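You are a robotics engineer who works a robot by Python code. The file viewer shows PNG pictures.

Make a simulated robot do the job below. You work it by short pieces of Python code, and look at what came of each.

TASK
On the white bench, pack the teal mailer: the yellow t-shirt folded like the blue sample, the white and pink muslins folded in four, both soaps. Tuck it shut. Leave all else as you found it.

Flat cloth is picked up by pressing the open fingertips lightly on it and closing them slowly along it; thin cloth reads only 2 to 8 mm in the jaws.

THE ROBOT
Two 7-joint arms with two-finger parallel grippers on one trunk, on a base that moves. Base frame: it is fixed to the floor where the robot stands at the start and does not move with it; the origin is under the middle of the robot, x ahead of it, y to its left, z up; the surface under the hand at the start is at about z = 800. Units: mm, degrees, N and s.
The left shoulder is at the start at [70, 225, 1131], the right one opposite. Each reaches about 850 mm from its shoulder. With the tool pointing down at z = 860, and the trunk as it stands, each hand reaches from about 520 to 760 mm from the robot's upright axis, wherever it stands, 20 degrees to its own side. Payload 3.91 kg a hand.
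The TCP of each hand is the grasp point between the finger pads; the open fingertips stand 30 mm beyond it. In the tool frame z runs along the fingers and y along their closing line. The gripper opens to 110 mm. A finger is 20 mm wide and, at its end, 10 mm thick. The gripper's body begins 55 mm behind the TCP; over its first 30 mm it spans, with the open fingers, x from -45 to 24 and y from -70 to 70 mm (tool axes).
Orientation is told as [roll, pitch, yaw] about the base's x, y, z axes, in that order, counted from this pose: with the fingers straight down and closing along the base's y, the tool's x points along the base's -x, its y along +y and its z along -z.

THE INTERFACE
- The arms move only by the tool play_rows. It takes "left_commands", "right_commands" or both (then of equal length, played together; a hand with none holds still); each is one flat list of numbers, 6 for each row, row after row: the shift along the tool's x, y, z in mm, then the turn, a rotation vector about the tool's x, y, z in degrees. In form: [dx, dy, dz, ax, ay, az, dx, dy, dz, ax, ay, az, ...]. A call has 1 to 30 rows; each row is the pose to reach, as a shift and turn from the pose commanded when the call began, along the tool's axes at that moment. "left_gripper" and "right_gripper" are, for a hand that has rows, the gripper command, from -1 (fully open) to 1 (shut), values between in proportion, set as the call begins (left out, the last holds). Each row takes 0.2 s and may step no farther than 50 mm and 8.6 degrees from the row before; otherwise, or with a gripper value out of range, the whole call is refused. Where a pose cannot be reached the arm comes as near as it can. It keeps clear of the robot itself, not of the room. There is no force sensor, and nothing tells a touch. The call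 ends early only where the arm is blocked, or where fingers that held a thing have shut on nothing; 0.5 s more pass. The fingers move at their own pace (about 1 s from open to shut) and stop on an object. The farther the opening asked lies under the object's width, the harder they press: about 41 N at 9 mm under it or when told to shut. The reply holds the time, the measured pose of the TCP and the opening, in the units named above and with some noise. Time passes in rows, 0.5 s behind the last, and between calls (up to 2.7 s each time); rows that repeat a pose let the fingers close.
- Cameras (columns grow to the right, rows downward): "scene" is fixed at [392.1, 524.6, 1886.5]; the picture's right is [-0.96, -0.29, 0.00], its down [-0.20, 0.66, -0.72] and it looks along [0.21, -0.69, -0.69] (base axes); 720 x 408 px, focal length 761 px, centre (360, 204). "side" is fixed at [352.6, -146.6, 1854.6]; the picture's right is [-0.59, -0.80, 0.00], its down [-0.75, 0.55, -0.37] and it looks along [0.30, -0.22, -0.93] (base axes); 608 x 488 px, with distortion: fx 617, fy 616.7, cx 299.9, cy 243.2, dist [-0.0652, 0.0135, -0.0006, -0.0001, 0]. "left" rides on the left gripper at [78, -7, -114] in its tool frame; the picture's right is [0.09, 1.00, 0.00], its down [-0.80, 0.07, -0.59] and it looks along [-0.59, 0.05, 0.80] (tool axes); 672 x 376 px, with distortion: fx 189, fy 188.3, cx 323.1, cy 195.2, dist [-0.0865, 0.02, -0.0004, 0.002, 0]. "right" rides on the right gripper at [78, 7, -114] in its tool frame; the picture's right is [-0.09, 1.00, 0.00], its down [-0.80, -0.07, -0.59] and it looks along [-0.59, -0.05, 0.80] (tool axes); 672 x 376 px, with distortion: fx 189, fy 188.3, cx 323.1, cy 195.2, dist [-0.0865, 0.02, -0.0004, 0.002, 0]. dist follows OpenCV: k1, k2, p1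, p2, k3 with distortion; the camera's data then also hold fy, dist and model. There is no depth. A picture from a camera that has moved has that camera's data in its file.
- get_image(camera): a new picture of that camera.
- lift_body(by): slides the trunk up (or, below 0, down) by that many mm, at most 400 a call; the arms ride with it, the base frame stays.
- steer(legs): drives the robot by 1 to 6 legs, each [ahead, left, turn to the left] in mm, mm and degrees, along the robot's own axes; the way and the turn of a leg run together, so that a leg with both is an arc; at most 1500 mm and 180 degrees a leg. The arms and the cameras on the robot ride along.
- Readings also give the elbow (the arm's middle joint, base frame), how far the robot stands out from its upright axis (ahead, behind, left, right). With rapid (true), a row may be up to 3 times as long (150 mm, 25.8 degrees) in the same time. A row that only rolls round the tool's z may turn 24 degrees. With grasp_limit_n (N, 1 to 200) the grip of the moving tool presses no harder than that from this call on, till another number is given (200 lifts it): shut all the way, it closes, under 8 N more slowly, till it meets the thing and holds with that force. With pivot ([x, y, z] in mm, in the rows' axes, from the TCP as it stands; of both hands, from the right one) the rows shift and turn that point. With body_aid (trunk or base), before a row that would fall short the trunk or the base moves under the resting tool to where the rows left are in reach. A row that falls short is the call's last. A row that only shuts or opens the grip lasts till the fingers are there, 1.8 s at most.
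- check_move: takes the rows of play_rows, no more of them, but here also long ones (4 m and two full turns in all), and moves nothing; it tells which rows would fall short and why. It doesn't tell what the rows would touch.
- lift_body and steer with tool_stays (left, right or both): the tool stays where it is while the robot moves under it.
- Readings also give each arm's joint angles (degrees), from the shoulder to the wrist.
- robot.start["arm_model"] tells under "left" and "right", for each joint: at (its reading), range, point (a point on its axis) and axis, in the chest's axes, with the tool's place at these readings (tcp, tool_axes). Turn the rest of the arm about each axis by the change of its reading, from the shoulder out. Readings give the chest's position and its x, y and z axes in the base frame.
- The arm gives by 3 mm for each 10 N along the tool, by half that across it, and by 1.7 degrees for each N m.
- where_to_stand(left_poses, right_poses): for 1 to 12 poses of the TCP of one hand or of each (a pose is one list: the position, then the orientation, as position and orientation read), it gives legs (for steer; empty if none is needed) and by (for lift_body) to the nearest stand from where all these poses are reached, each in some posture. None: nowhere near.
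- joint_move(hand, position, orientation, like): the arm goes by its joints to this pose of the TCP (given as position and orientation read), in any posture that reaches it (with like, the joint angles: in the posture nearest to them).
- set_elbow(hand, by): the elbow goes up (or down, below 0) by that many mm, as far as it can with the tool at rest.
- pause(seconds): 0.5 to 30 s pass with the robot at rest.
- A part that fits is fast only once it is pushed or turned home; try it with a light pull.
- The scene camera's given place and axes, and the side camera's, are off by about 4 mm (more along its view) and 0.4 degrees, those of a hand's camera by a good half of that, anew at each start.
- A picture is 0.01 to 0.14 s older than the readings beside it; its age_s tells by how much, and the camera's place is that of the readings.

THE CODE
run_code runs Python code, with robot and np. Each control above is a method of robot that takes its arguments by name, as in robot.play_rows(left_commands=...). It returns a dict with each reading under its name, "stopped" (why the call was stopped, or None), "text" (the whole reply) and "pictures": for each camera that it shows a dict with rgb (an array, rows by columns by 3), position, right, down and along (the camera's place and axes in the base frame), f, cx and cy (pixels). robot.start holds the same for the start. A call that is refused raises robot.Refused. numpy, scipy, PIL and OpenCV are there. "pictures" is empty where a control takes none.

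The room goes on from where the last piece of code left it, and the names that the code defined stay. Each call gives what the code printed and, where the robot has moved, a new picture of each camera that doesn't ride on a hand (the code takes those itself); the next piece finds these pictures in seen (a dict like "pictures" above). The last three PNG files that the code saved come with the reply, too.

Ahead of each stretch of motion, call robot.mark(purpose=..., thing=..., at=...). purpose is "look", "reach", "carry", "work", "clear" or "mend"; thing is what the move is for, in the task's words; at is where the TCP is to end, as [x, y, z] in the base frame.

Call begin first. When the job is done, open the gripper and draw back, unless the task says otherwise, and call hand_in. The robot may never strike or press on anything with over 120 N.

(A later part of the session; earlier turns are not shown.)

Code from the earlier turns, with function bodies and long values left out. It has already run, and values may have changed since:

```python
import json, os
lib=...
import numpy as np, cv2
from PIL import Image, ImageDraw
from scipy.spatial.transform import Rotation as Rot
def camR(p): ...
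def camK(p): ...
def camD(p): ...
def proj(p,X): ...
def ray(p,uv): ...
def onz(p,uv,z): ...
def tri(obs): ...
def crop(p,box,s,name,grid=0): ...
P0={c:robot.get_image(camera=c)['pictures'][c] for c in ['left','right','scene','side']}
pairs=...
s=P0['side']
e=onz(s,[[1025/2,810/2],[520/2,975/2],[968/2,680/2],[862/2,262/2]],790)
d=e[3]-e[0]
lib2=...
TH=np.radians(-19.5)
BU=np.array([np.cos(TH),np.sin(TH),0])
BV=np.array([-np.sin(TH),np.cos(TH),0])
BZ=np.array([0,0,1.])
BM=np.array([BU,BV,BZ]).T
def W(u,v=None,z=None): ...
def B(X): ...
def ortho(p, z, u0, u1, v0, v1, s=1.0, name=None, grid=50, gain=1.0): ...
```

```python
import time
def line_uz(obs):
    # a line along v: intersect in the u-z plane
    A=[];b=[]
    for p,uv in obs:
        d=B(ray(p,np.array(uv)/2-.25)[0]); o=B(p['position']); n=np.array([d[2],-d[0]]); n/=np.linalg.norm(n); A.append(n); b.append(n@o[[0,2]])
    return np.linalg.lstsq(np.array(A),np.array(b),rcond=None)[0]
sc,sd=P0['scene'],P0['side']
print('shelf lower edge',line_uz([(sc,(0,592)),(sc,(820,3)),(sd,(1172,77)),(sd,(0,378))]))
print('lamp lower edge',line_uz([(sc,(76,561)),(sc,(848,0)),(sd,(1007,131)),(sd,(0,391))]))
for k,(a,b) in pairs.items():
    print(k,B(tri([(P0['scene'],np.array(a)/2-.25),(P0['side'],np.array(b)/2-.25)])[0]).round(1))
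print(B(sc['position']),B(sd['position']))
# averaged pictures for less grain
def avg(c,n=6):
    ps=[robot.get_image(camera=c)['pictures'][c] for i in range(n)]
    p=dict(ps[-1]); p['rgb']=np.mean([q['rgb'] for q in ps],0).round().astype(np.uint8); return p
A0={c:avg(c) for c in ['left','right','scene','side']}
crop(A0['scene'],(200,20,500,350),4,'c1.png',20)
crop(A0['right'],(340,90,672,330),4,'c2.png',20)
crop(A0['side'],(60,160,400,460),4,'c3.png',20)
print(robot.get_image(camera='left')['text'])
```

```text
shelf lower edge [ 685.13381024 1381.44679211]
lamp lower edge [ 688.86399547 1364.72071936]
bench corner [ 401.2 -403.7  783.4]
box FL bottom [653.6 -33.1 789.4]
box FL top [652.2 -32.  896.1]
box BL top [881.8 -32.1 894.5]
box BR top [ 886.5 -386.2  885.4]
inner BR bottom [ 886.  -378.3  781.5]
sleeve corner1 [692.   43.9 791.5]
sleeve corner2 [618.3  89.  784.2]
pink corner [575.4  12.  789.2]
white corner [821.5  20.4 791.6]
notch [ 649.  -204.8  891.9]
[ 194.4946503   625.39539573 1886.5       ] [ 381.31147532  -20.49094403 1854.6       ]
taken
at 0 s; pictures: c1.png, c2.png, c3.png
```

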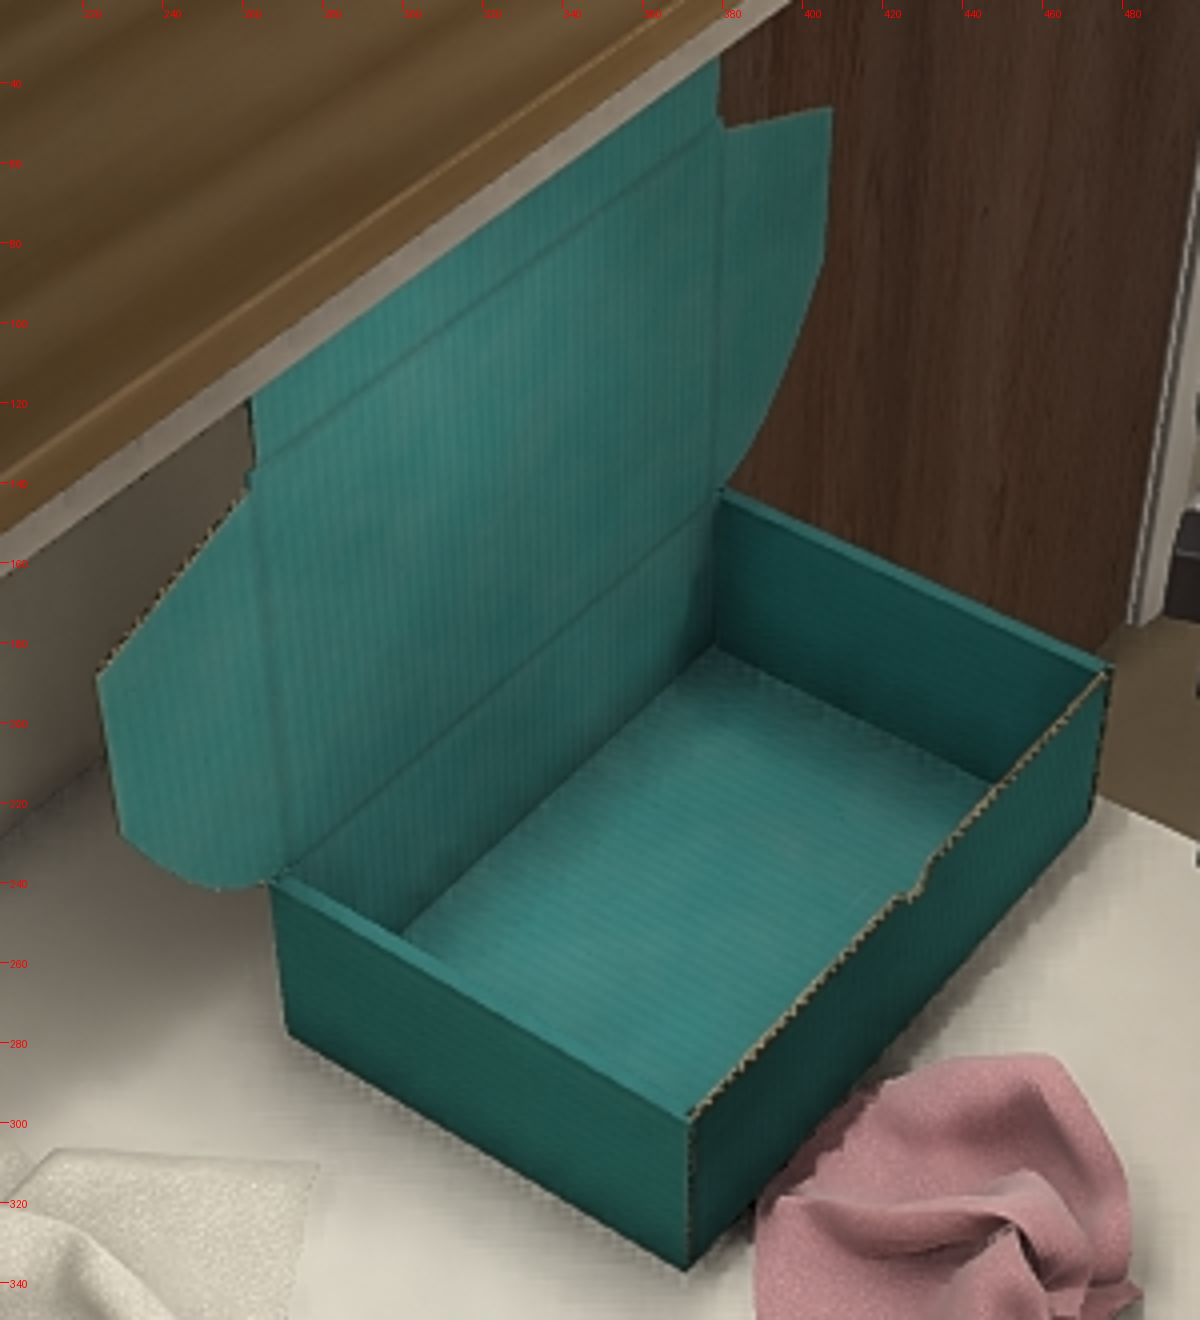

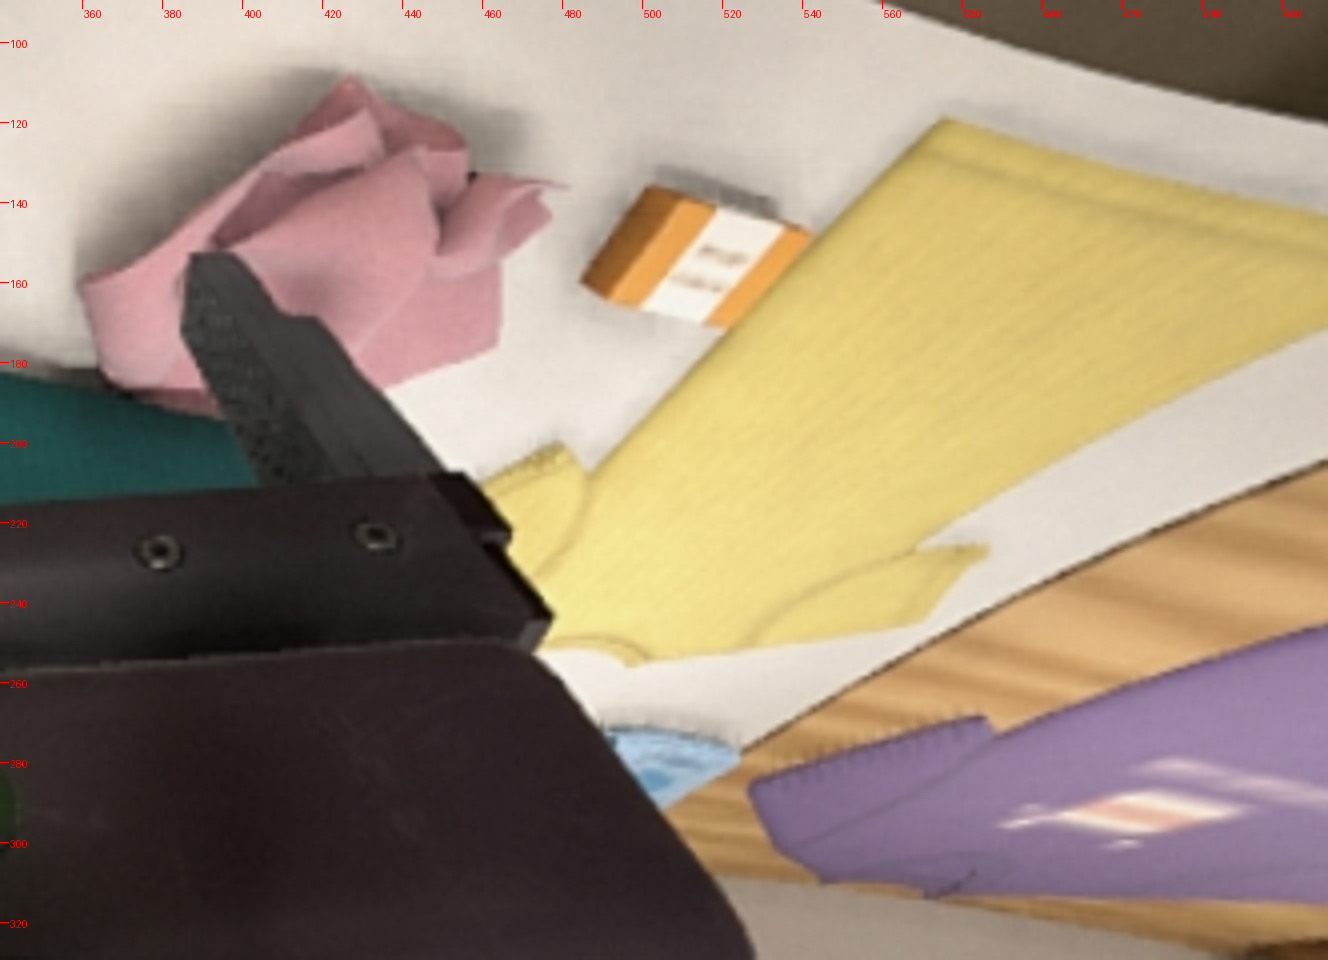

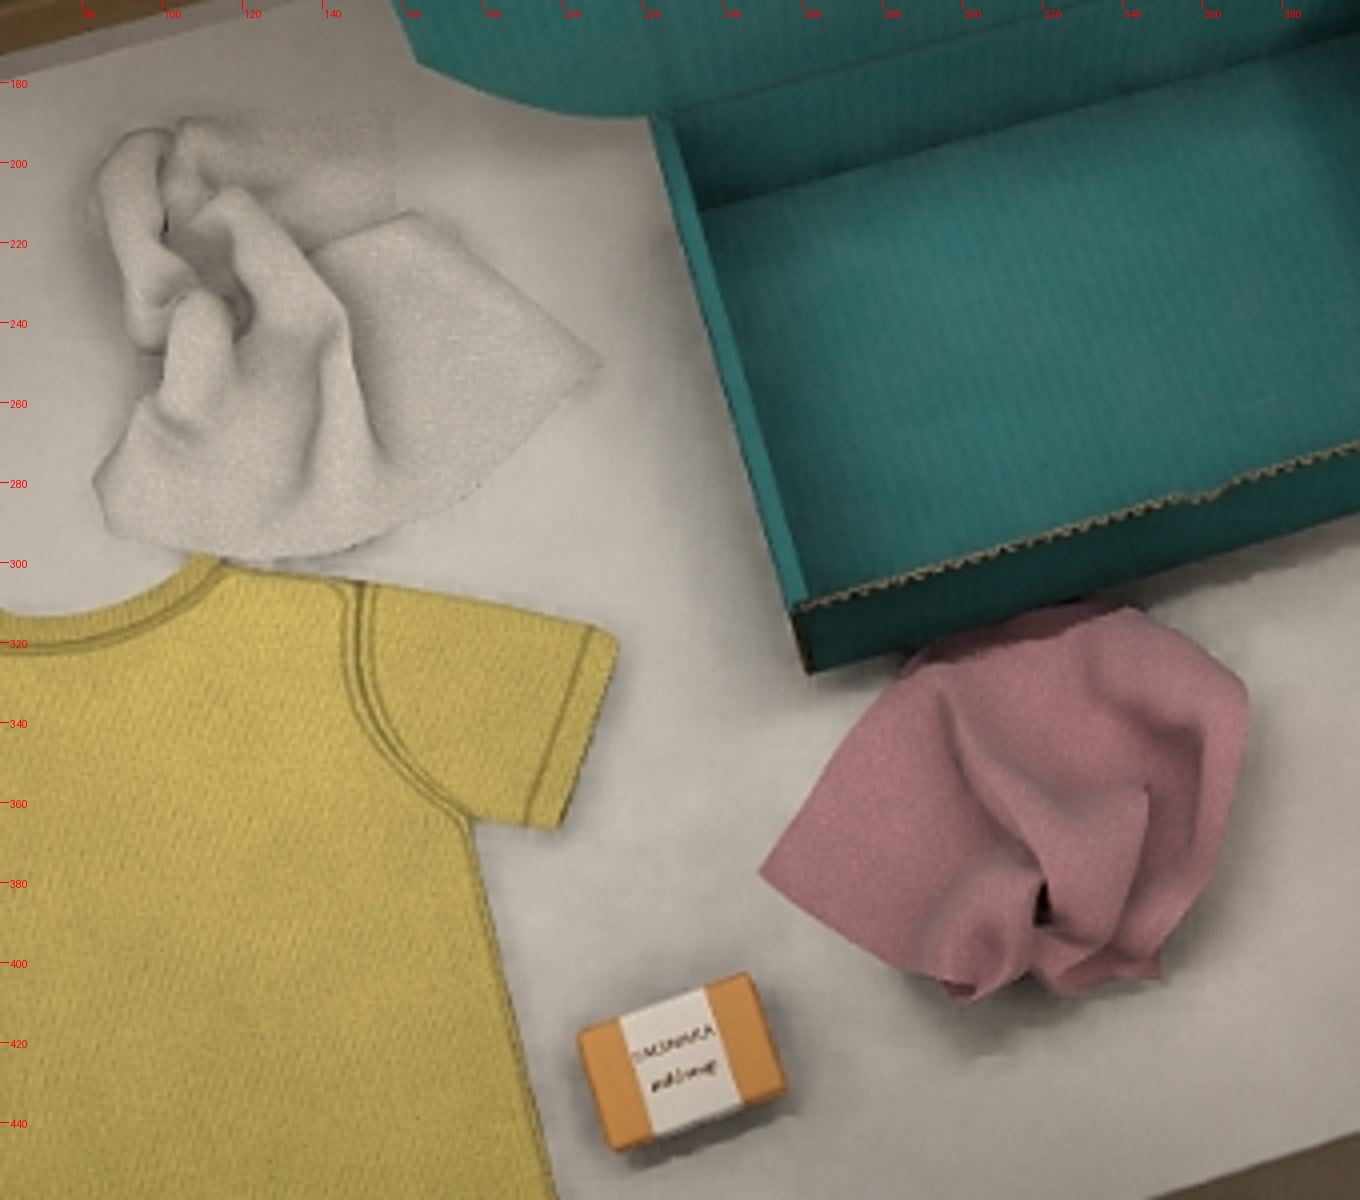

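```python
lib3=r'''
from scipy.optimize import least_squares
AM=robot.start['arm_model']
R0=np.diag([-1.,1,-1])
def rpy2R(o): return Rot.from_euler('xyz',o,degrees=True).as_matrix()@R0
def R2rpy(R): return Rot.from_matrix(R@R0.T).as_euler('xyz',degrees=True)
def _rot(a,t):
    K=np.array([[0,-a[2],a[1]],[a[2],0,-a[0]],[-a[1],a[0],0]]); return np.eye(3)+np.sin(t)*K+(1-np.cos(t))*K@K
_AM={h:dict(ax=np.array(AM[h]['axis'])/np.linalg.norm(AM[h]['axis'],axis=1,keepdims=True),pt=np.array(AM[h]['point']),at=np.array(AM[h]['at']),rg=np.array(AM[h]['range']),tcp=np.array(AM[h]['tcp']),Rt=Rot.from_matrix(np.array(AM[h]['tool_axes']).T).as_matrix()) for h in AM}
def fk(h,q):
    m=_AM[h]; R=np.eye(3); t=np.zeros(3); pts=[]; axs=[]
    for i in range(7):
        pts.append(R@m['pt'][i]+t); axs.append(R@m['ax'][i])
        Ri=_rot(m['ax'][i],np.radians(q[i]-m['at'][i])); ti=m['pt'][i]-Ri@m['pt'][i]
        t=R@ti+t; R=R@Ri
    return R@m['tcp']+t,R@m['Rt'],np.array(pts),np.array(axs)
def ik(h,p,R,q0,it=60):
    m=_AM[h]; q=np.array(q0,float); lo=m['rg'][:,0]+2; hi=m['rg'][:,1]-2
    for k in range(it):
        t,Rr,pts,axs=fk(h,q)
        e=np.r_[p-t,Rot.from_matrix(R@Rr.T).as_rotvec()*200]
        if np.linalg.norm(e)<.3: break
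        J=np.r_[np.cross(axs,t-pts).T,axs.T*200]
        free=np.ones(7,bool)
        for _ in range(3):
            Jf=J*free; dq=np.degrees(Jf.T@np.linalg.solve(Jf@Jf.T+100*np.eye(6),e))
            bad=((q<=lo)&(dq<0))|((q>=hi)&(dq>0))
            if not bad.any(): break
            free&=~bad
        mx=np.abs(dq).max()
        if mx>15: dq*=15/mx
        q=np.clip(q+dq,lo,hi)
    return q,np.linalg.norm(e)
'''
open('lib3.py','w').write(lib3); exec(lib3)
for h in AM:
    t,R,pts,axs=fk(h,np.zeros(7)); print(h,t.round(),R.round(2)); print(pts.round()); print(axs.round(2))
rng=np.random.default_rng(0)
def reach(h,p,R,n=10):
    m=_AM[h]; out=[]
    for i in range(n):
        q0=rng.uniform(m['rg'][:,0],m['rg'][:,1]); q,e=ik(h,p,R,q0)
        if e<1: out.append(q)
    return out
t0=time.time()
for dz in [-310,-200,-400]:
  print('dz',dz)
  for x in [800,750,700,600,500,450,400,350,300]:
    print(x,[len(reach('right',np.array([x,y,dz]),rpy2R([0,0,0]),6)) for y in [200,100,0,-100,-200,-300,-400]])
print(time.time()-t0)
```

```text
left [  69.  225. -850.] [[-1. -0.  0.]
 [-0.  1. -0.]
 [-0. -0. -1.]]
[[  67.  157.    0.]
 [  67.  227.   -0.]
 [  67.  227.  -90.]
 [  87.  226. -300.]
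 [  68.  226. -585.]
 [  68.  226. -660.]
 [  69.  226. -715.]]
[[ 0. -1.  0.]
 [ 1. -0.  0.]
 [-0.  0.  1.]
 [ 0. -1.  0.]
 [ 1.  0.  0.]
 [ 0. -1.  0.]
 [-0.  0.  1.]]
right [  69. -224. -849.] [[-1.  0.  0.]
 [ 0.  1. -0.]
 [-0. -0. -1.]]
[[  67. -153.    1.]
 [  67. -223.    1.]
 [  67. -223.  -89.]
 [  88. -224. -299.]
 [  68. -224. -584.]
 [  69. -224. -659.]
 [  69. -224. -714.]]
[[ 0. -1.  0.]
 [-1. -0. -0.]
 [ 0. -0. -1.]
 [-0. -1.  0.]
 [-1.  0. -0.]
 [-0. -1.  0.]
 [ 0. -0. -1.]]
dz -310
800 [0, 0, 0, 0, 0, 0, 0]
750 [0, 0, 0, 0, 0, 0, 0]
700 [0, 0, 0, 1, 2, 1, 0]
600 [0, 0, 1, 2, 2, 1, 2]
500 [0, 2, 1, 1, 1, 0, 4]
450 [0, 1, 0, 1, 1, 1, 4]
400 [0, 0, 1, 1, 1, 2, 1]
350 [0, 0, 0, 0, 3, 2, 1]
300 [0, 0, 0, 1, 2, 1, 3]
dz -200
800 [0, 0, 0, 0, 0, 0, 0]
750 [0, 0, 0, 0, 0, 0, 0]
700 [0, 0, 0, 2, 0, 2, 0]
600 [0, 0, 1, 1, 0, 2, 1]
500 [0, 3, 3, 0, 2, 4, 4]
450 [0, 1, 1, 1, 1, 1, 3]
400 [0, 0, 1, 0, 1, 1, 1]
350 [0, 1, 1, 0, 0, 0, 4]
300 [0, 0, 1, 0, 0, 2, 3]
dz -400
800 [0, 0, 0, 0, 0, 0, 0]
750 [0, 0, 0, 0, 0, 0, 0]
700 [0, 0, 0, 0, 0, 0, 0]
600 [0, 0, 2, 2, 5, 1, 4]
500 [0, 3, 4, 2, 2, 3, 3]
450 [0, 4, 3, 6, 2, 4, 5]
400 [0, 2, 3, 3, 2, 2, 2]
350 [0, 4, 1, 2, 1, 3, 3]
300 [1, 4, 3, 1, 0, 3, 3]
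13.449736595153809
at 0 s; pictures: none, as the robot has not moved
```

```python
ortho(A0['left'],0,-500,1300,-900,1700,.5,'f_left.png',100,1.4)
ortho(A0['right'],0,-500,1300,-1500,1100,.5,'f_right.png',100,1.4)
crop(A0['left'],(0,0,672,260),2,'c1.png',40)
```

```text
at 0 s; pictures: f_left.png, f_right.png, c1.png
```

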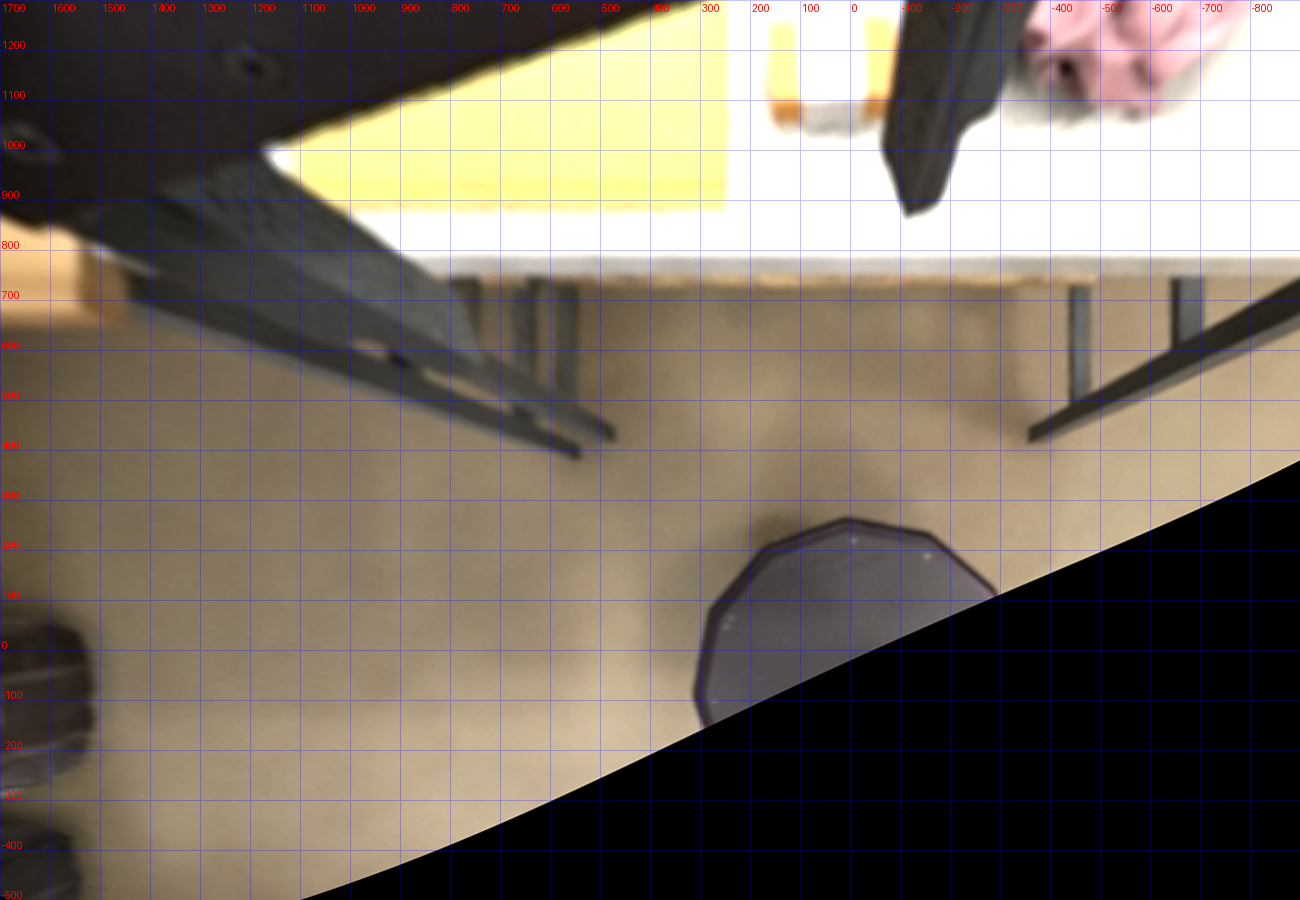

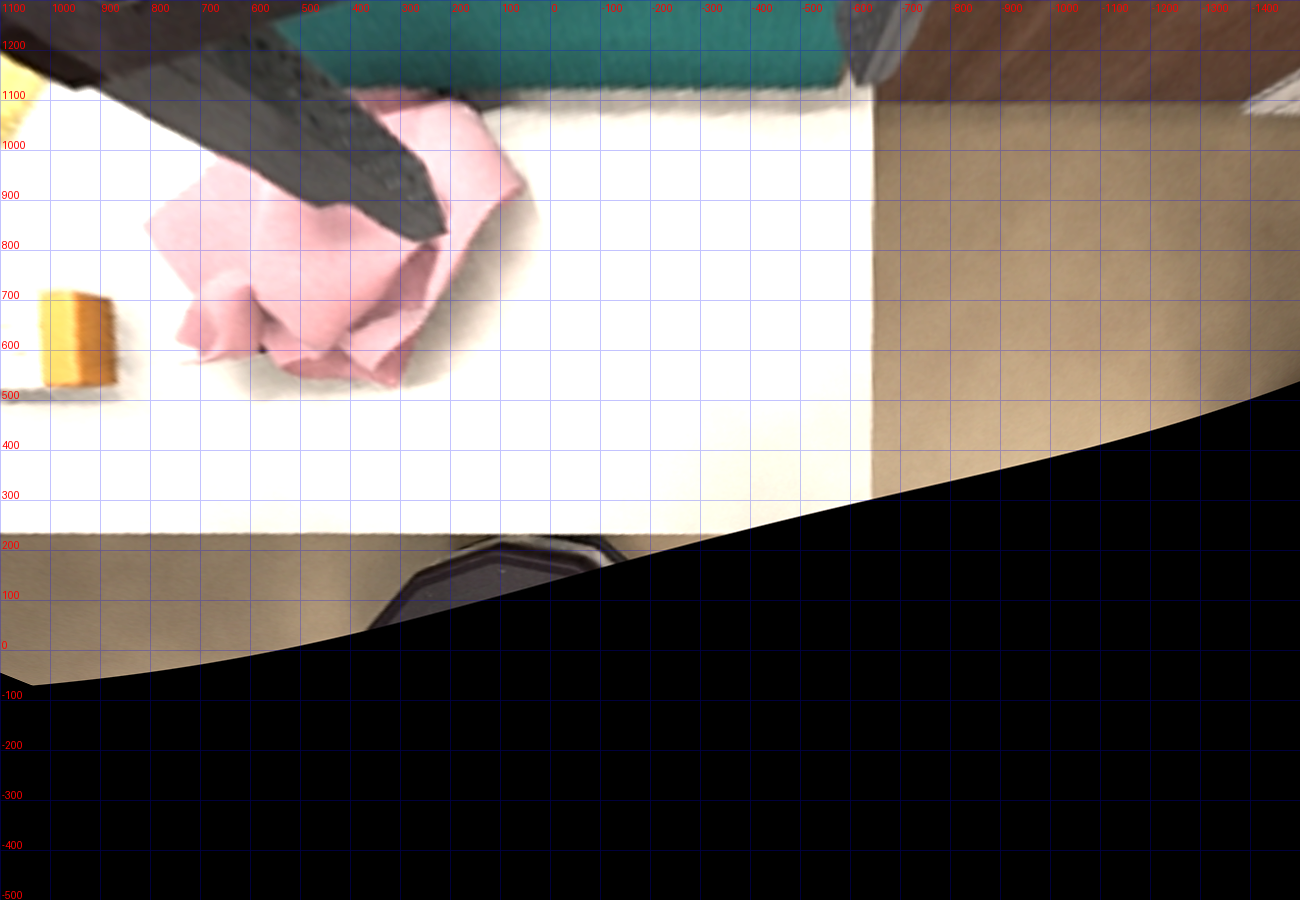

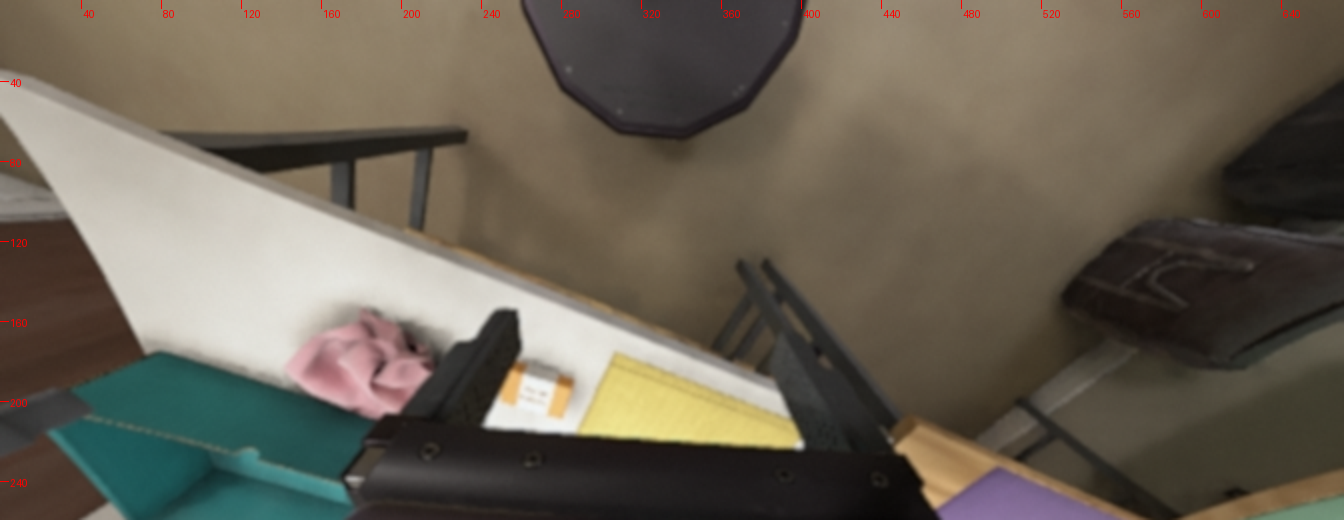

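```python
lib4=r'''
def margin(h,q):
    rg=_AM[h]['rg']; return np.minimum(q-rg[:,0],rg[:,1]-q)
def selfmotion(h,p,R,q,step=4,n=45):
    out=[q]
    for sgn in (1,-1):
        qq=q.copy(); prev=None
        for i in range(n):
            t,Rr,pts,axs=fk(h,qq); J=np.r_[np.cross(axs,t-pts).T,axs.T*200]
            nv=np.linalg.svd(J)[2][-1]
            if prev is None: nv=nv*np.sign(nv[np.abs(nv).argmax()])*sgn
            elif nv@prev<0: nv=-nv
            prev=nv; q2=qq+nv*step
            if margin(h,q2).min()<2: break
            q2,e=ik(h,p,R,q2,8)
            if e>1: break
            qq=q2; out.append(qq)
    return out
SEEDS={'right':[[20,40,20,90,-30,-60,0],[0,70,0,90,-60,0,60],[40,10,0,70,0,-90,0],[0,110,0,100,-70,30,100]],}
SEEDS['left']=[[a,b,-c,d,e,f,-g] for a,b,c,d,e,f,g in SEEDS['right']]
def bestq(h,p,R,seeds=None):
    best=None
    for s in (seeds if seeds is not None else SEEDS[h]):
        q,e=ik(h,p,R,s)
        if e<1:
            for qq in selfmotion(h,p,R,q,6,25):
                m=margin(h,qq).min()
                if best is None or m>best[0]: best=(m,qq)
            break
    return best
'''
open('lib4.py','w').write(lib4); exec(lib4)
t0=time.time()
for dz in [-300,-380,-450]:
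  print('dz',dz)
  for x in [720,660,600,520,440,380,320]:
    row=[]
    for y in [150,80,0,-100,-200,-300]:
        b=bestq('right',np.array([x,y,dz]),rpy2R([0,0,0])); row.append('--' if b is None else '%2d'%b[0])
    b=bestq('right',np.array([x,-100,dz]),rpy2R([0,0,0]))
    print(x,row,None if b is None else (b[1].round(),fk('right',b[1])[2][3].round()))
print(time.time()-t0)
print(bestq('left',np.array([500,100,-380]),rpy2R([0,0,0])))
```

```text
dz -300
720 ['--', '--', '--', '--', '--', '--'] None
660 ['--', '--', ' 7', '17', '14', '16'] (array([ 69.,  -5.,  -2.,  21., -66., -90.,  72.]), array([ 353., -197.,  -89.]))
600 ['--', '--', ' 7', ' 4', ' 2', ' 3'] (array([  38.,   -9.,   -9.,   72.,   -4., -111.,   16.]), array([ 265., -175., -220.]))
520 ['--', ' 3', '12', '16', '19', '17'] (array([ 104.,   20., -119.,   86.,  -67.,   15.,  155.]), array([ 348., -310.,   64.]))
440 [' 2', ' 2', ' 2', ' 7', '17', '15'] (array([  99.,   30., -109.,  105.,  -74.,    5.,  164.]), array([ 334., -355.,   40.]))
380 ['--', '--', '--', '--', '12', '12'] None
320 ['--', '--', '--', '--', ' 6', ' 8'] None
dz -380
720 ['--', '--', '--', '--', '--', '--'] None
660 ['--', '--', ' 3', '18', '26', '28'] (array([ 62.,  -4., -11.,  21., -47., -80.,  55.]), array([ 340., -197., -123.]))
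600 ['--', ' 2', '12', '15', '13', '14'] (array([ 45.,  -8.,   3.,  48., -68., -98.,  71.]), array([ 291., -185., -196.]))
520 ['--', ' 4', '10', ' 8', ' 7', ' 7'] (array([  19.,   -5.,  -15.,   87.,    2., -107.,   14.]), array([ 182., -193., -275.]))
440 [' 2', ' 8', ' 6', ' 4', ' 4', ' 4'] (array([   5.,   -3.,  -17.,  105.,   -3., -110.,   20.]), array([ 111., -204., -296.]))
380 [' 7', ' 6', ' 4', ' 4', ' 4', ' 4'] (array([  -5.,    1.,  -20.,  116.,   -3., -111.,   23.]), array([  58., -221., -300.]))
320 [' 7', ' 4', ' 4', ' 5', ' 6', ' 5'] (array([ -15.,    7.,  -25.,  126.,    0., -110.,   26.]), array([  10., -251., -293.]))
dz -450
720 ['--', '--', '--', '--', '--', '--'] None
660 ['--', '--', '--', '12', '23', '23'] (array([ 58., -10.,  -6.,  15.,   0., -73.,  11.]), array([ 328., -169., -138.]))
600 ['--', '--', '11', '22', '27', '30'] (array([ 47.,  -0., -17.,  37., -61., -76.,  72.]), array([ 301., -216., -188.]))
520 ['--', ' 8', '13', '18', '17', '18'] (array([ 17.,  -4., -17.,  78.,  12., -96.,   6.]), array([ 174., -195., -279.]))
440 [' 2', '10', '17', '15', '15', '15'] (array([  2.,  -1., -17.,  96.,  -3., -99.,  20.]), array([  99., -210., -298.]))
380 [' 6', '16', '15', '15', '16', '15'] (array([ -8.,   3., -21., 107.,  -0., -99.,  21.]), array([  46., -231., -299.]))
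320 ['11', '15', '15', '17', '18', '17'] (array([-17.,   8., -25., 117.,   2., -98.,  25.]), array([  -2., -259., -290.]))
3.0943922996520996
(np.float64(6.984616563610757), array([  15.34996435,   -4.6284594 ,  -15.34716732,   91.84172459,
         -1.08814342, -108.01538344,   17.04501378]))
at 0 s; pictures: none, as the robot has not moved
```

```python
SEEDS['right']=[[15,10,-15,90,0,-90,10],[50,5,-10,40,0,-80,10],[0,70,0,90,-60,0,60]]; SEEDS['left']=SEEDS['right']
r0=robot.start
for h,sg in (('left',1),('right',-1)):
    q0=np.array(r0[h+'_joint angles'])
    for tgt,pit in (((450,170*sg,-230),-25),((400,200*sg,-250),-25)):
        R=rpy2R([0,pit,0]); 
        b=bestq(h,np.array(tgt,float),R); print(h,tgt,R[:,2].round(2),b[0].round(),b[1].round())
        for s in np.linspace(0,1,7):
            t,Rr,pts,_=fk(h,q0+(b[1]-q0)*s); print('   ',t.round(),Rr[:,2].round(2),pts[3].round(),pts[5].round())
```

```text
left (450, 170, -230) [ 0.42  0.   -0.91] 5.0 [   4.    3.  -11.  131.   -3. -110.   14.]
    [301.   1. -89.] [ 0. -0. -1.] [198. 284. 265.] [301.   2. 101.]
    [ 238. -133. -111.] [-0.09 -0.46 -0.88] [296. 273. 190.] [256. -46.  57.]
    [ 186. -229.  -18.] [-0.18 -0.88 -0.43] [354. 263.  81.] [221. -62.  64.]
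    [ 248. -232.  114.] [ 0.1  -0.99  0.11] [363. 255. -44.] [229. -44.  93.]
    [ 408. -132.  136.] [ 0.66 -0.72  0.2 ] [ 319.  249. -162.] [282.   5.  98.]
    [518.  24. -14.] [ 0.9  -0.29 -0.32] [ 230.  244. -252.] [346.  79.  46.]
    [ 450.  170. -230.] [ 0.42  0.   -0.91] [ 109.  240. -297.] [370. 170. -58.]
left (400, 200, -250) [ 0.42  0.   -0.91] 5.0 [   4.   34.  -30.  139.   52. -110.   -9.]
    [301.   1. -89.] [ 0. -0. -1.] [198. 284. 265.] [301.   2. 101.]
    [ 240. -137.  -94.] [-0.16 -0.56 -0.81] [293. 299. 185.] [271. -30.  60.]
    [ 219. -214.   18.] [-0.18 -0.96 -0.21] [344. 316.  74.] [253. -31.  58.]
    [ 319. -175.  124.] [ 0.26 -0.91  0.31] [344. 333. -45.] [269.  -2.  65.]
    [462. -45.  88.] [ 0.83 -0.51  0.22] [ 295.  351. -151.] [304.  53.  46.]
    [504. 103. -81.] [ 0.92 -0.11 -0.39] [ 208.  369. -225.] [330. 124.  -7.]
    [ 400.  200. -250.] [ 0.42 -0.   -0.91] [ 101.  387. -252.] [320. 200. -78.]
right (450, -170, -230) [ 0.42  0.   -0.91] 5.0 [   4.    3.  -10.  131.   -3. -110.   13.]
    [ 406. -453. -128.] [ 0.01 -0.   -1.  ] [ 112. -455.  186.] [ 405. -453.   62.]
    [ 457. -439. -210.] [ 0.31  0.06 -0.95] [  96. -508.   92.] [ 398. -450.  -29.]
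    [ 509. -391. -251.] [ 0.6   0.08 -0.79] [  86. -523.  -17.] [ 394. -406. -100.]
    [ 543. -340. -255.] [ 0.79 -0.01 -0.62] [  83. -496. -123.] [ 393. -339. -138.]
    [ 544. -296. -246.] [ 0.81 -0.16 -0.57] [  87. -433. -213.] [ 391. -266. -138.]
    [ 511. -246. -242.] [ 0.67 -0.21 -0.71] [  97. -342. -274.] [ 384. -206. -106.]
    [ 450. -170. -230.] [ 0.42 -0.   -0.91] [ 108. -234. -297.] [ 370. -170.  -58.]
right (400, -200, -250) [ 0.42  0.   -0.91] 5.0 [   3.   34.  -29.  139.   53. -110.  -10.]
    [ 406. -453. -128.] [ 0.01 -0.   -1.  ] [ 112. -455.  186.] [ 405. -453.   62.]
    [ 474. -434. -201.] [ 0.38  0.05 -0.92] [  99. -499.  115.] [ 402. -444.  -25.]
    [ 534. -384. -219.] [ 0.73  0.08 -0.68] [  89. -521.   35.] [ 396. -400.  -90.]
    [ 559. -347. -200.] [ 0.91 -0.05 -0.41] [  84. -519.  -49.] [ 386. -337. -123.]
    [ 538. -331. -193.] [ 0.88 -0.29 -0.37] [  84. -493. -130.] [ 370. -276. -124.]
    [ 480. -295. -223.] [ 0.7  -0.35 -0.62] [  89. -446. -199.] [ 348. -229. -104.]
    [ 400. -200. -250.] [ 0.42  0.   -0.91] [  97. -381. -253.] [ 320. -200.  -78.]
at 0 s; pictures: none, as the robot has not moved
```

```python
for h,tgt,pit in (('left',(430,40,-180),-45),('right',(540,-190,-200),-45)):
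    q0=np.array(r0[h+'_joint angles']); R=rpy2R([0,pit,0]); 
    b=bestq(h,np.array(tgt,float),R); print(h,tgt,b[0].round(),b[1].round())
    for s in np.linspace(0,1,7):
        t,Rr,pts,_=fk(h,q0+(b[1]-q0)*s); print('   ',t.round(),Rr[:,2].round(2),pts[3].round(),pts[5].round())
for h,p in (('right',(532,-190)),('right',(598,-3)),('left',(351,-57)),('left',(374,7))):
    b=bestq(h,np.array(list(p)+[-450.]),rpy2R([0,0,-19.5])); print(h,p,b[0].round(),b[1].round(),fk(h,b[1])[2][3].round())
print(robot.check_move(left_commands=[0,0,10,0,0,0]))
```

```text
left (430, 40, -180) 9.0 [  29.   24.  -53.  134.    2. -106.   54.]
    [301.   1. -89.] [ 0. -0. -1.] [198. 284. 265.] [301.   2. 101.]
    [ 278. -103. -121.] [-0.03 -0.42 -0.91] [281. 291. 201.] [283. -23.  52.]
    [ 258. -189.  -86.] [-0.03 -0.8  -0.59] [336. 298. 114.] [263. -36.  27.]
    [ 289. -218.  -21.] [ 0.19 -0.96 -0.2 ] [357. 306.  13.] [254. -35.  17.]
    [ 371. -176.    2.] [ 0.58 -0.81 -0.04] [341. 314. -88.] [260. -22.  10.]
    [442. -78. -61.] [ 0.86 -0.43 -0.27] [ 291.  323. -176.] [278.   4.  -9.]
    [ 430.   40. -180.] [ 0.71  0.   -0.71] [ 214.  332. -241.] [296.  40. -46.]
right (540, -190, -200) 23.0 [ 17.  14. -25. 121.  58. -90. -30.]
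    [ 406. -453. -128.] [ 0.01 -0.   -1.  ] [ 112. -455.  186.] [ 405. -453.   62.]
    [ 492. -432. -184.] [ 0.44  0.13 -0.89] [  93. -505.  101.] [ 408. -458.  -15.]
    [ 570. -390. -182.] [ 0.8   0.18 -0.57] [  87. -523.    3.] [ 417. -424.  -74.]
    [ 611. -366. -149.] [ 0.97  0.01 -0.23] [  94. -507.  -95.] [ 426. -369. -105.]
    [ 610. -356. -140.] [ 0.95 -0.26 -0.16] [ 114. -458. -180.] [ 430. -305. -108.]
    [ 583. -310. -172.] [ 0.84 -0.34 -0.42] [ 141. -383. -243.] [ 423. -245.  -92.]
    [ 540. -190. -200.] [ 0.71  0.   -0.71] [ 169. -290. -274.] [ 406. -190.  -66.]
right (532, -190) 19.0 [ 17.  -1.  -5.  79.   3. -96.  21.] [ 173. -216. -280.]
right (598, -3) 12.0 [ 53. -11. -24.  25. -48. -73.  88.] [ 312. -160. -161.]
left (351, -57) 16.0 [  3.  -3. -44.  95.  -3. -99.  27.] [  96.  195. -298.]
left (374, 7) 15.0 [   0.    1.  -37.  100.    4. -100.   13.] [  85.  218. -300.]
{'stopped': None, 'text': 'every row is in reach', 'every row is in reach': '', 'pictures': {}}
at 0 s; pictures: scene, side
```

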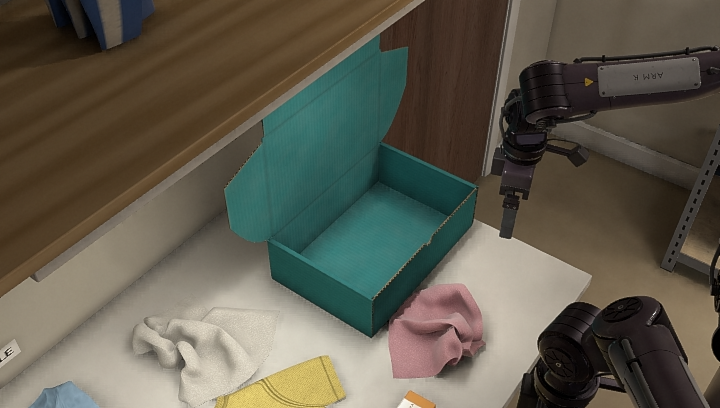

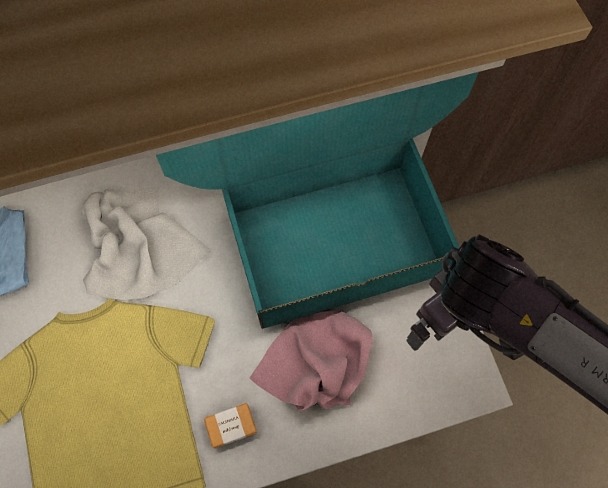

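```python
def show(r):
    print('stopped:',r.get('stopped'),'t',r.get('t'))
    for h in ('left','right'):
        if h+'_position' in r:
            print(' ',h,'uvz',B(r[h+'_position']).round(1),'rpy',r[h+'_orientation'],'w',r[h+'_gripper_width'],'q',np.round(r[h+'_joint angles']).astype(int).tolist(),'el',B(r[h+'_elbow']).round())
    print('  base',r.get('robot x, y, heading'),'chest',r.get('chest position'))
robot.mark(purpose='reach',thing='yellow t-shirt',at=[555,100,1090])
r=robot.lift_body(by=147); show(r)
r=robot.joint_move(hand='left',position=[440,60,1090],orientation=[0,-45,0],like=[25,20,-48,130,2,-102,48]); show(r); print(r['text'])
```

```text
stopped: None t 2.4
  left uvz [ 290.8   99.6 1187.3] rpy [0.2, 0.3, 0.0] w 110.0 q [155, 14, -113, 124, -46, 49, -153] el [  96.  332. 1542.]
  right uvz [ 541.2 -293.1 1144.4] rpy [0.3, 0.1, 0.0] w 110.0 q [-8, 129, 1, 104, -71, 35, 113] el [ 262. -393. 1462.]
  base [-1.5, 0.2, 0.1] chest [4.1, -2.5, 1277.7]
stopped: None t 6.8
  left uvz [ 396.6  202.7 1089.8] rpy [0.1, -45.0, -0.1] w 110.0 q [47, 35, -74, 135, 42, -105, 36] el [ 119.  445. 1104.]
  right uvz [ 540.7 -292.9 1145.4] rpy [0.2, 0.1, 0.0] w 110.0 q [-8, 129, 1, 104, -71, 35, 113] el [ 261. -393. 1462.]
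  base [-1.5, 0.2, 0.1] chest [4.0, -1.6, 1277.2]
t: 6.8
left_position: [441.5, 58.7, 1089.8]
left_orientation: [0.1, -45.0, -0.1]
left_gripper_width: 110.0
left_joint angles: [46.6, 34.7, -74.5, 134.7, 42.4, -105.1, 35.7]
left_elbow: [261.0, 380.0, 1104.0]
right_position: [411.9, -456.6, 1145.4]
right_orientation: [0.2, 0.1, 0.0]
right_gripper_width: 110.0
right_joint angles: [-7.8, 129.0, 1.3, 103.8, -71.0, 35.4, 113.2]
right_elbow: [115.0, -458.0, 1462.0]
trunk travel left (down, up): [-773.0, 167.0]
robot x, y, heading: [-1.5, 0.2, 0.1]
stands out: [470.0, 260.0, 450.0, 530.0]
chest position: [4.0, -1.6, 1277.2]
chest axes: [[1.0, 0.0, -0.0031], [0.0, 1.0, 0.0013], [0.0031, -0.0013, 1.0]]
at 7 s; pictures: scene, side
```

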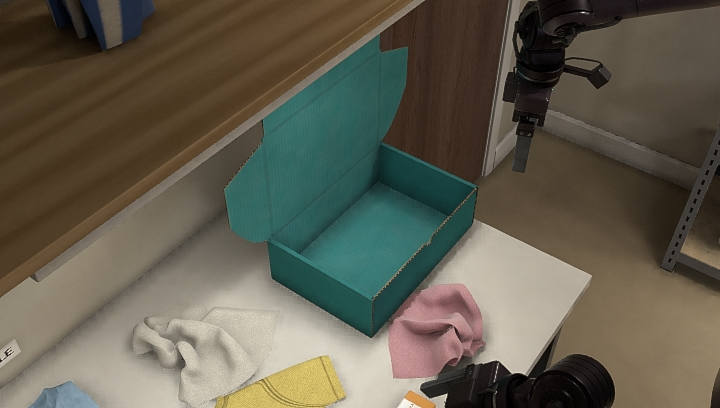

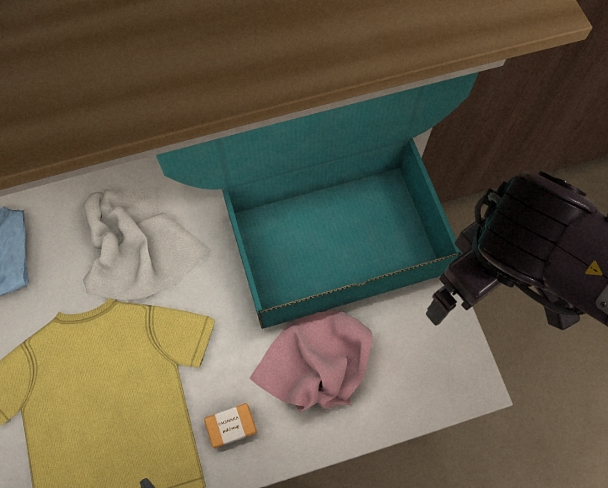

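```python
A1={c:avg(c) for c in ['left','right','scene','side']}; S1=r
robot.mark(purpose='reach',thing='yellow t-shirt',at=[655,-150,1080])
r=robot.joint_move(hand='right',position=[540,-190,1080],orientation=[0,-45,0],like=[17,8,-15,118,20,-92,0]); show(r)
A2={c:avg(c) for c in ['left','right','scene','side']}; S2=r
r=robot.steer(legs=[[115,40,0]]); show(r)
A3={c:avg(c) for c in ['left','right','scene','side']}; S3=r
crop(A3['left'],(0,0,672,260),2,'c1.png',40); crop(A3['right'],(0,0,672,260),2,'c2.png',40)
```

```text
stopped: None t 10.7
  left uvz [ 396.1  203.4 1089.5] rpy [0.2, -45.0, -0.2] w 110.0 q [47, 35, -75, 135, 42, -105, 36] el [ 119.  445. 1105.]
  right uvz [5.726e+02 6.000e-01 1.080e+03] rpy [0.2, -44.9, -0.1] w 110.0 q [66, 54, -60, 121, -79, -46, 141] el [ 385. -348. 1208.]
  base [-1.5, 0.2, 0.1] chest [4.7, -0.7, 1277.4]
stopped: None t 12.7
  left uvz [ 492.2  277.2 1089.5] rpy [0.1, -45.0, -0.3] w 110.0 q [47, 35, -75, 135, 42, -105, 36] el [ 216.  520. 1105.]
  right uvz [ 667.8   74.6 1079.9] rpy [0.2, -44.9, -0.3] w 110.0 q [66, 54, -60, 121, -79, -46, 142] el [ 481. -274. 1208.]
  base [116.3, 38.6, -0.2] chest [120.1, 38.0, 1277.4]
at 13 s; pictures: scene, side, c1.png, c2.png
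```

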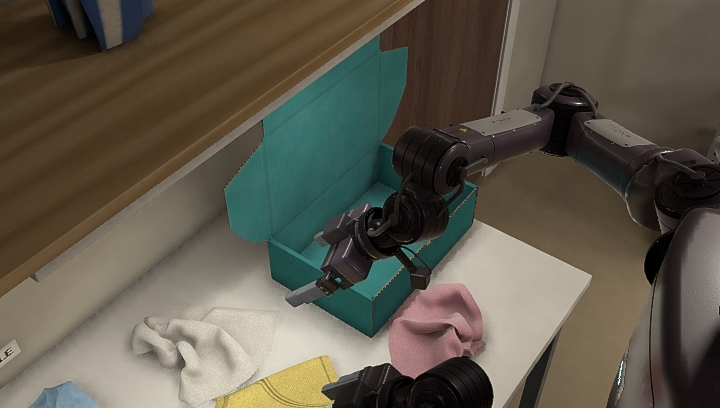

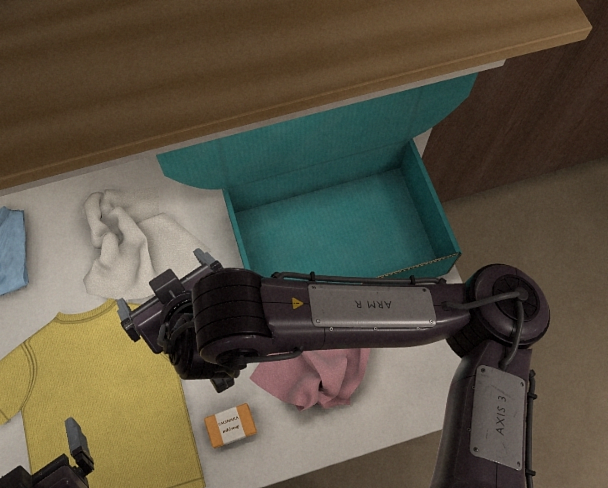

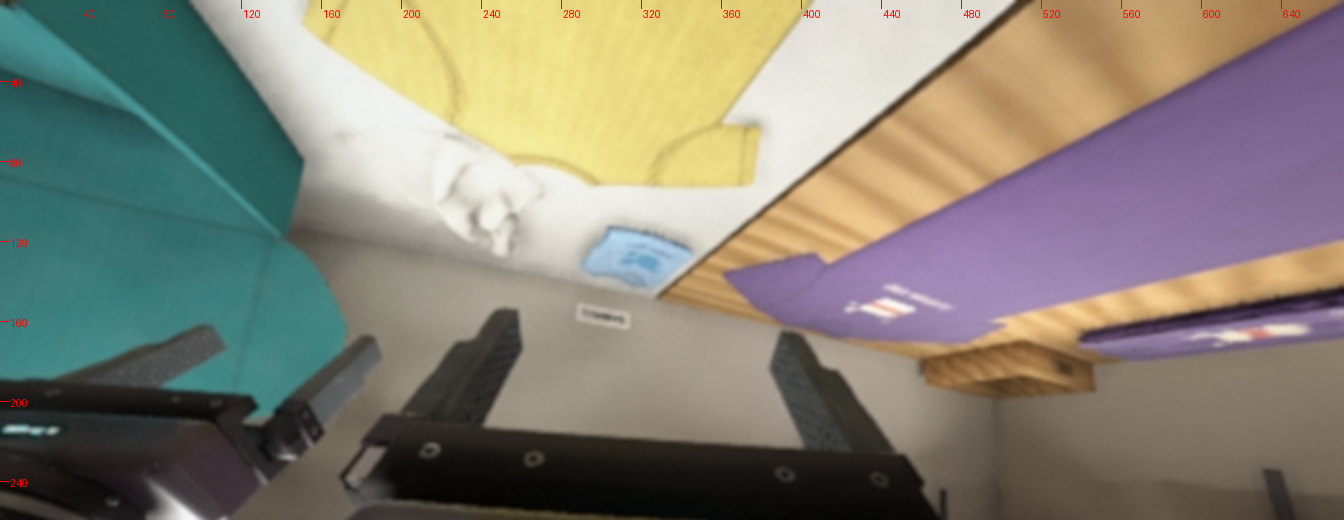

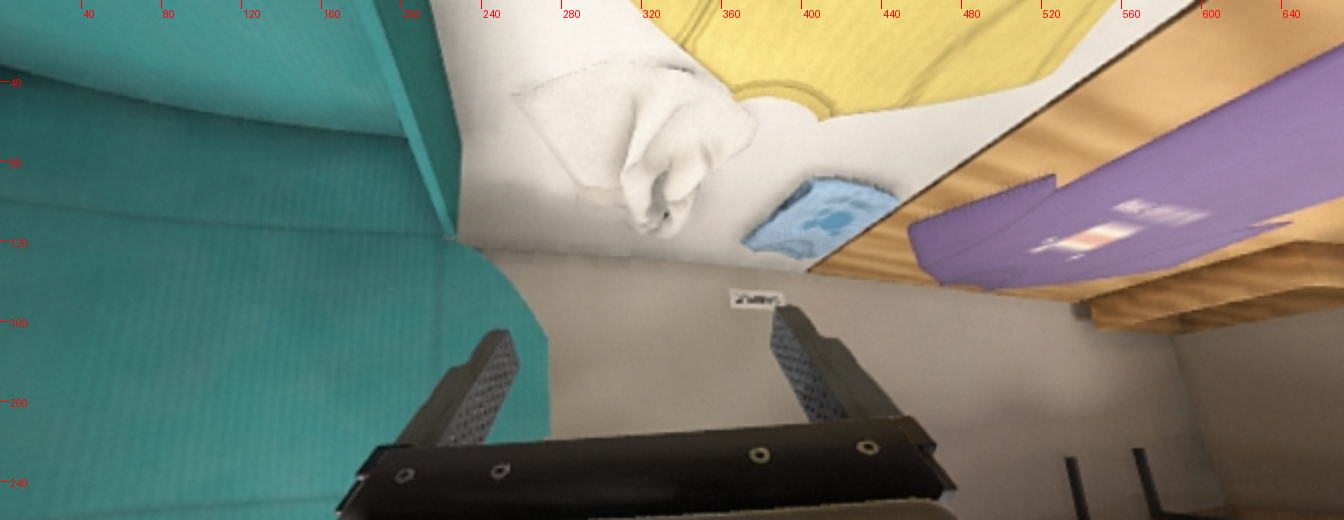

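```python
ims=[ortho(p,806,780,1100,280,600,2,None,50) for p in (A3['left'],A3['right'],A3['side'],A2['right'])]
im=Image.new('RGB',(1280,1280))
for i,q in enumerate(ims): im.paste(q,((i%2)*640,(i//2)*640))
im.save('c1.png')
crop(A3['right'],(350,70,470,170),10,'c2.png',10)
ortho(A3['right'],798,550,1100,-100,600,2,'c3.png',50)
```

```text
at 13 s; pictures: c1.png, c2.png, c3.png
```

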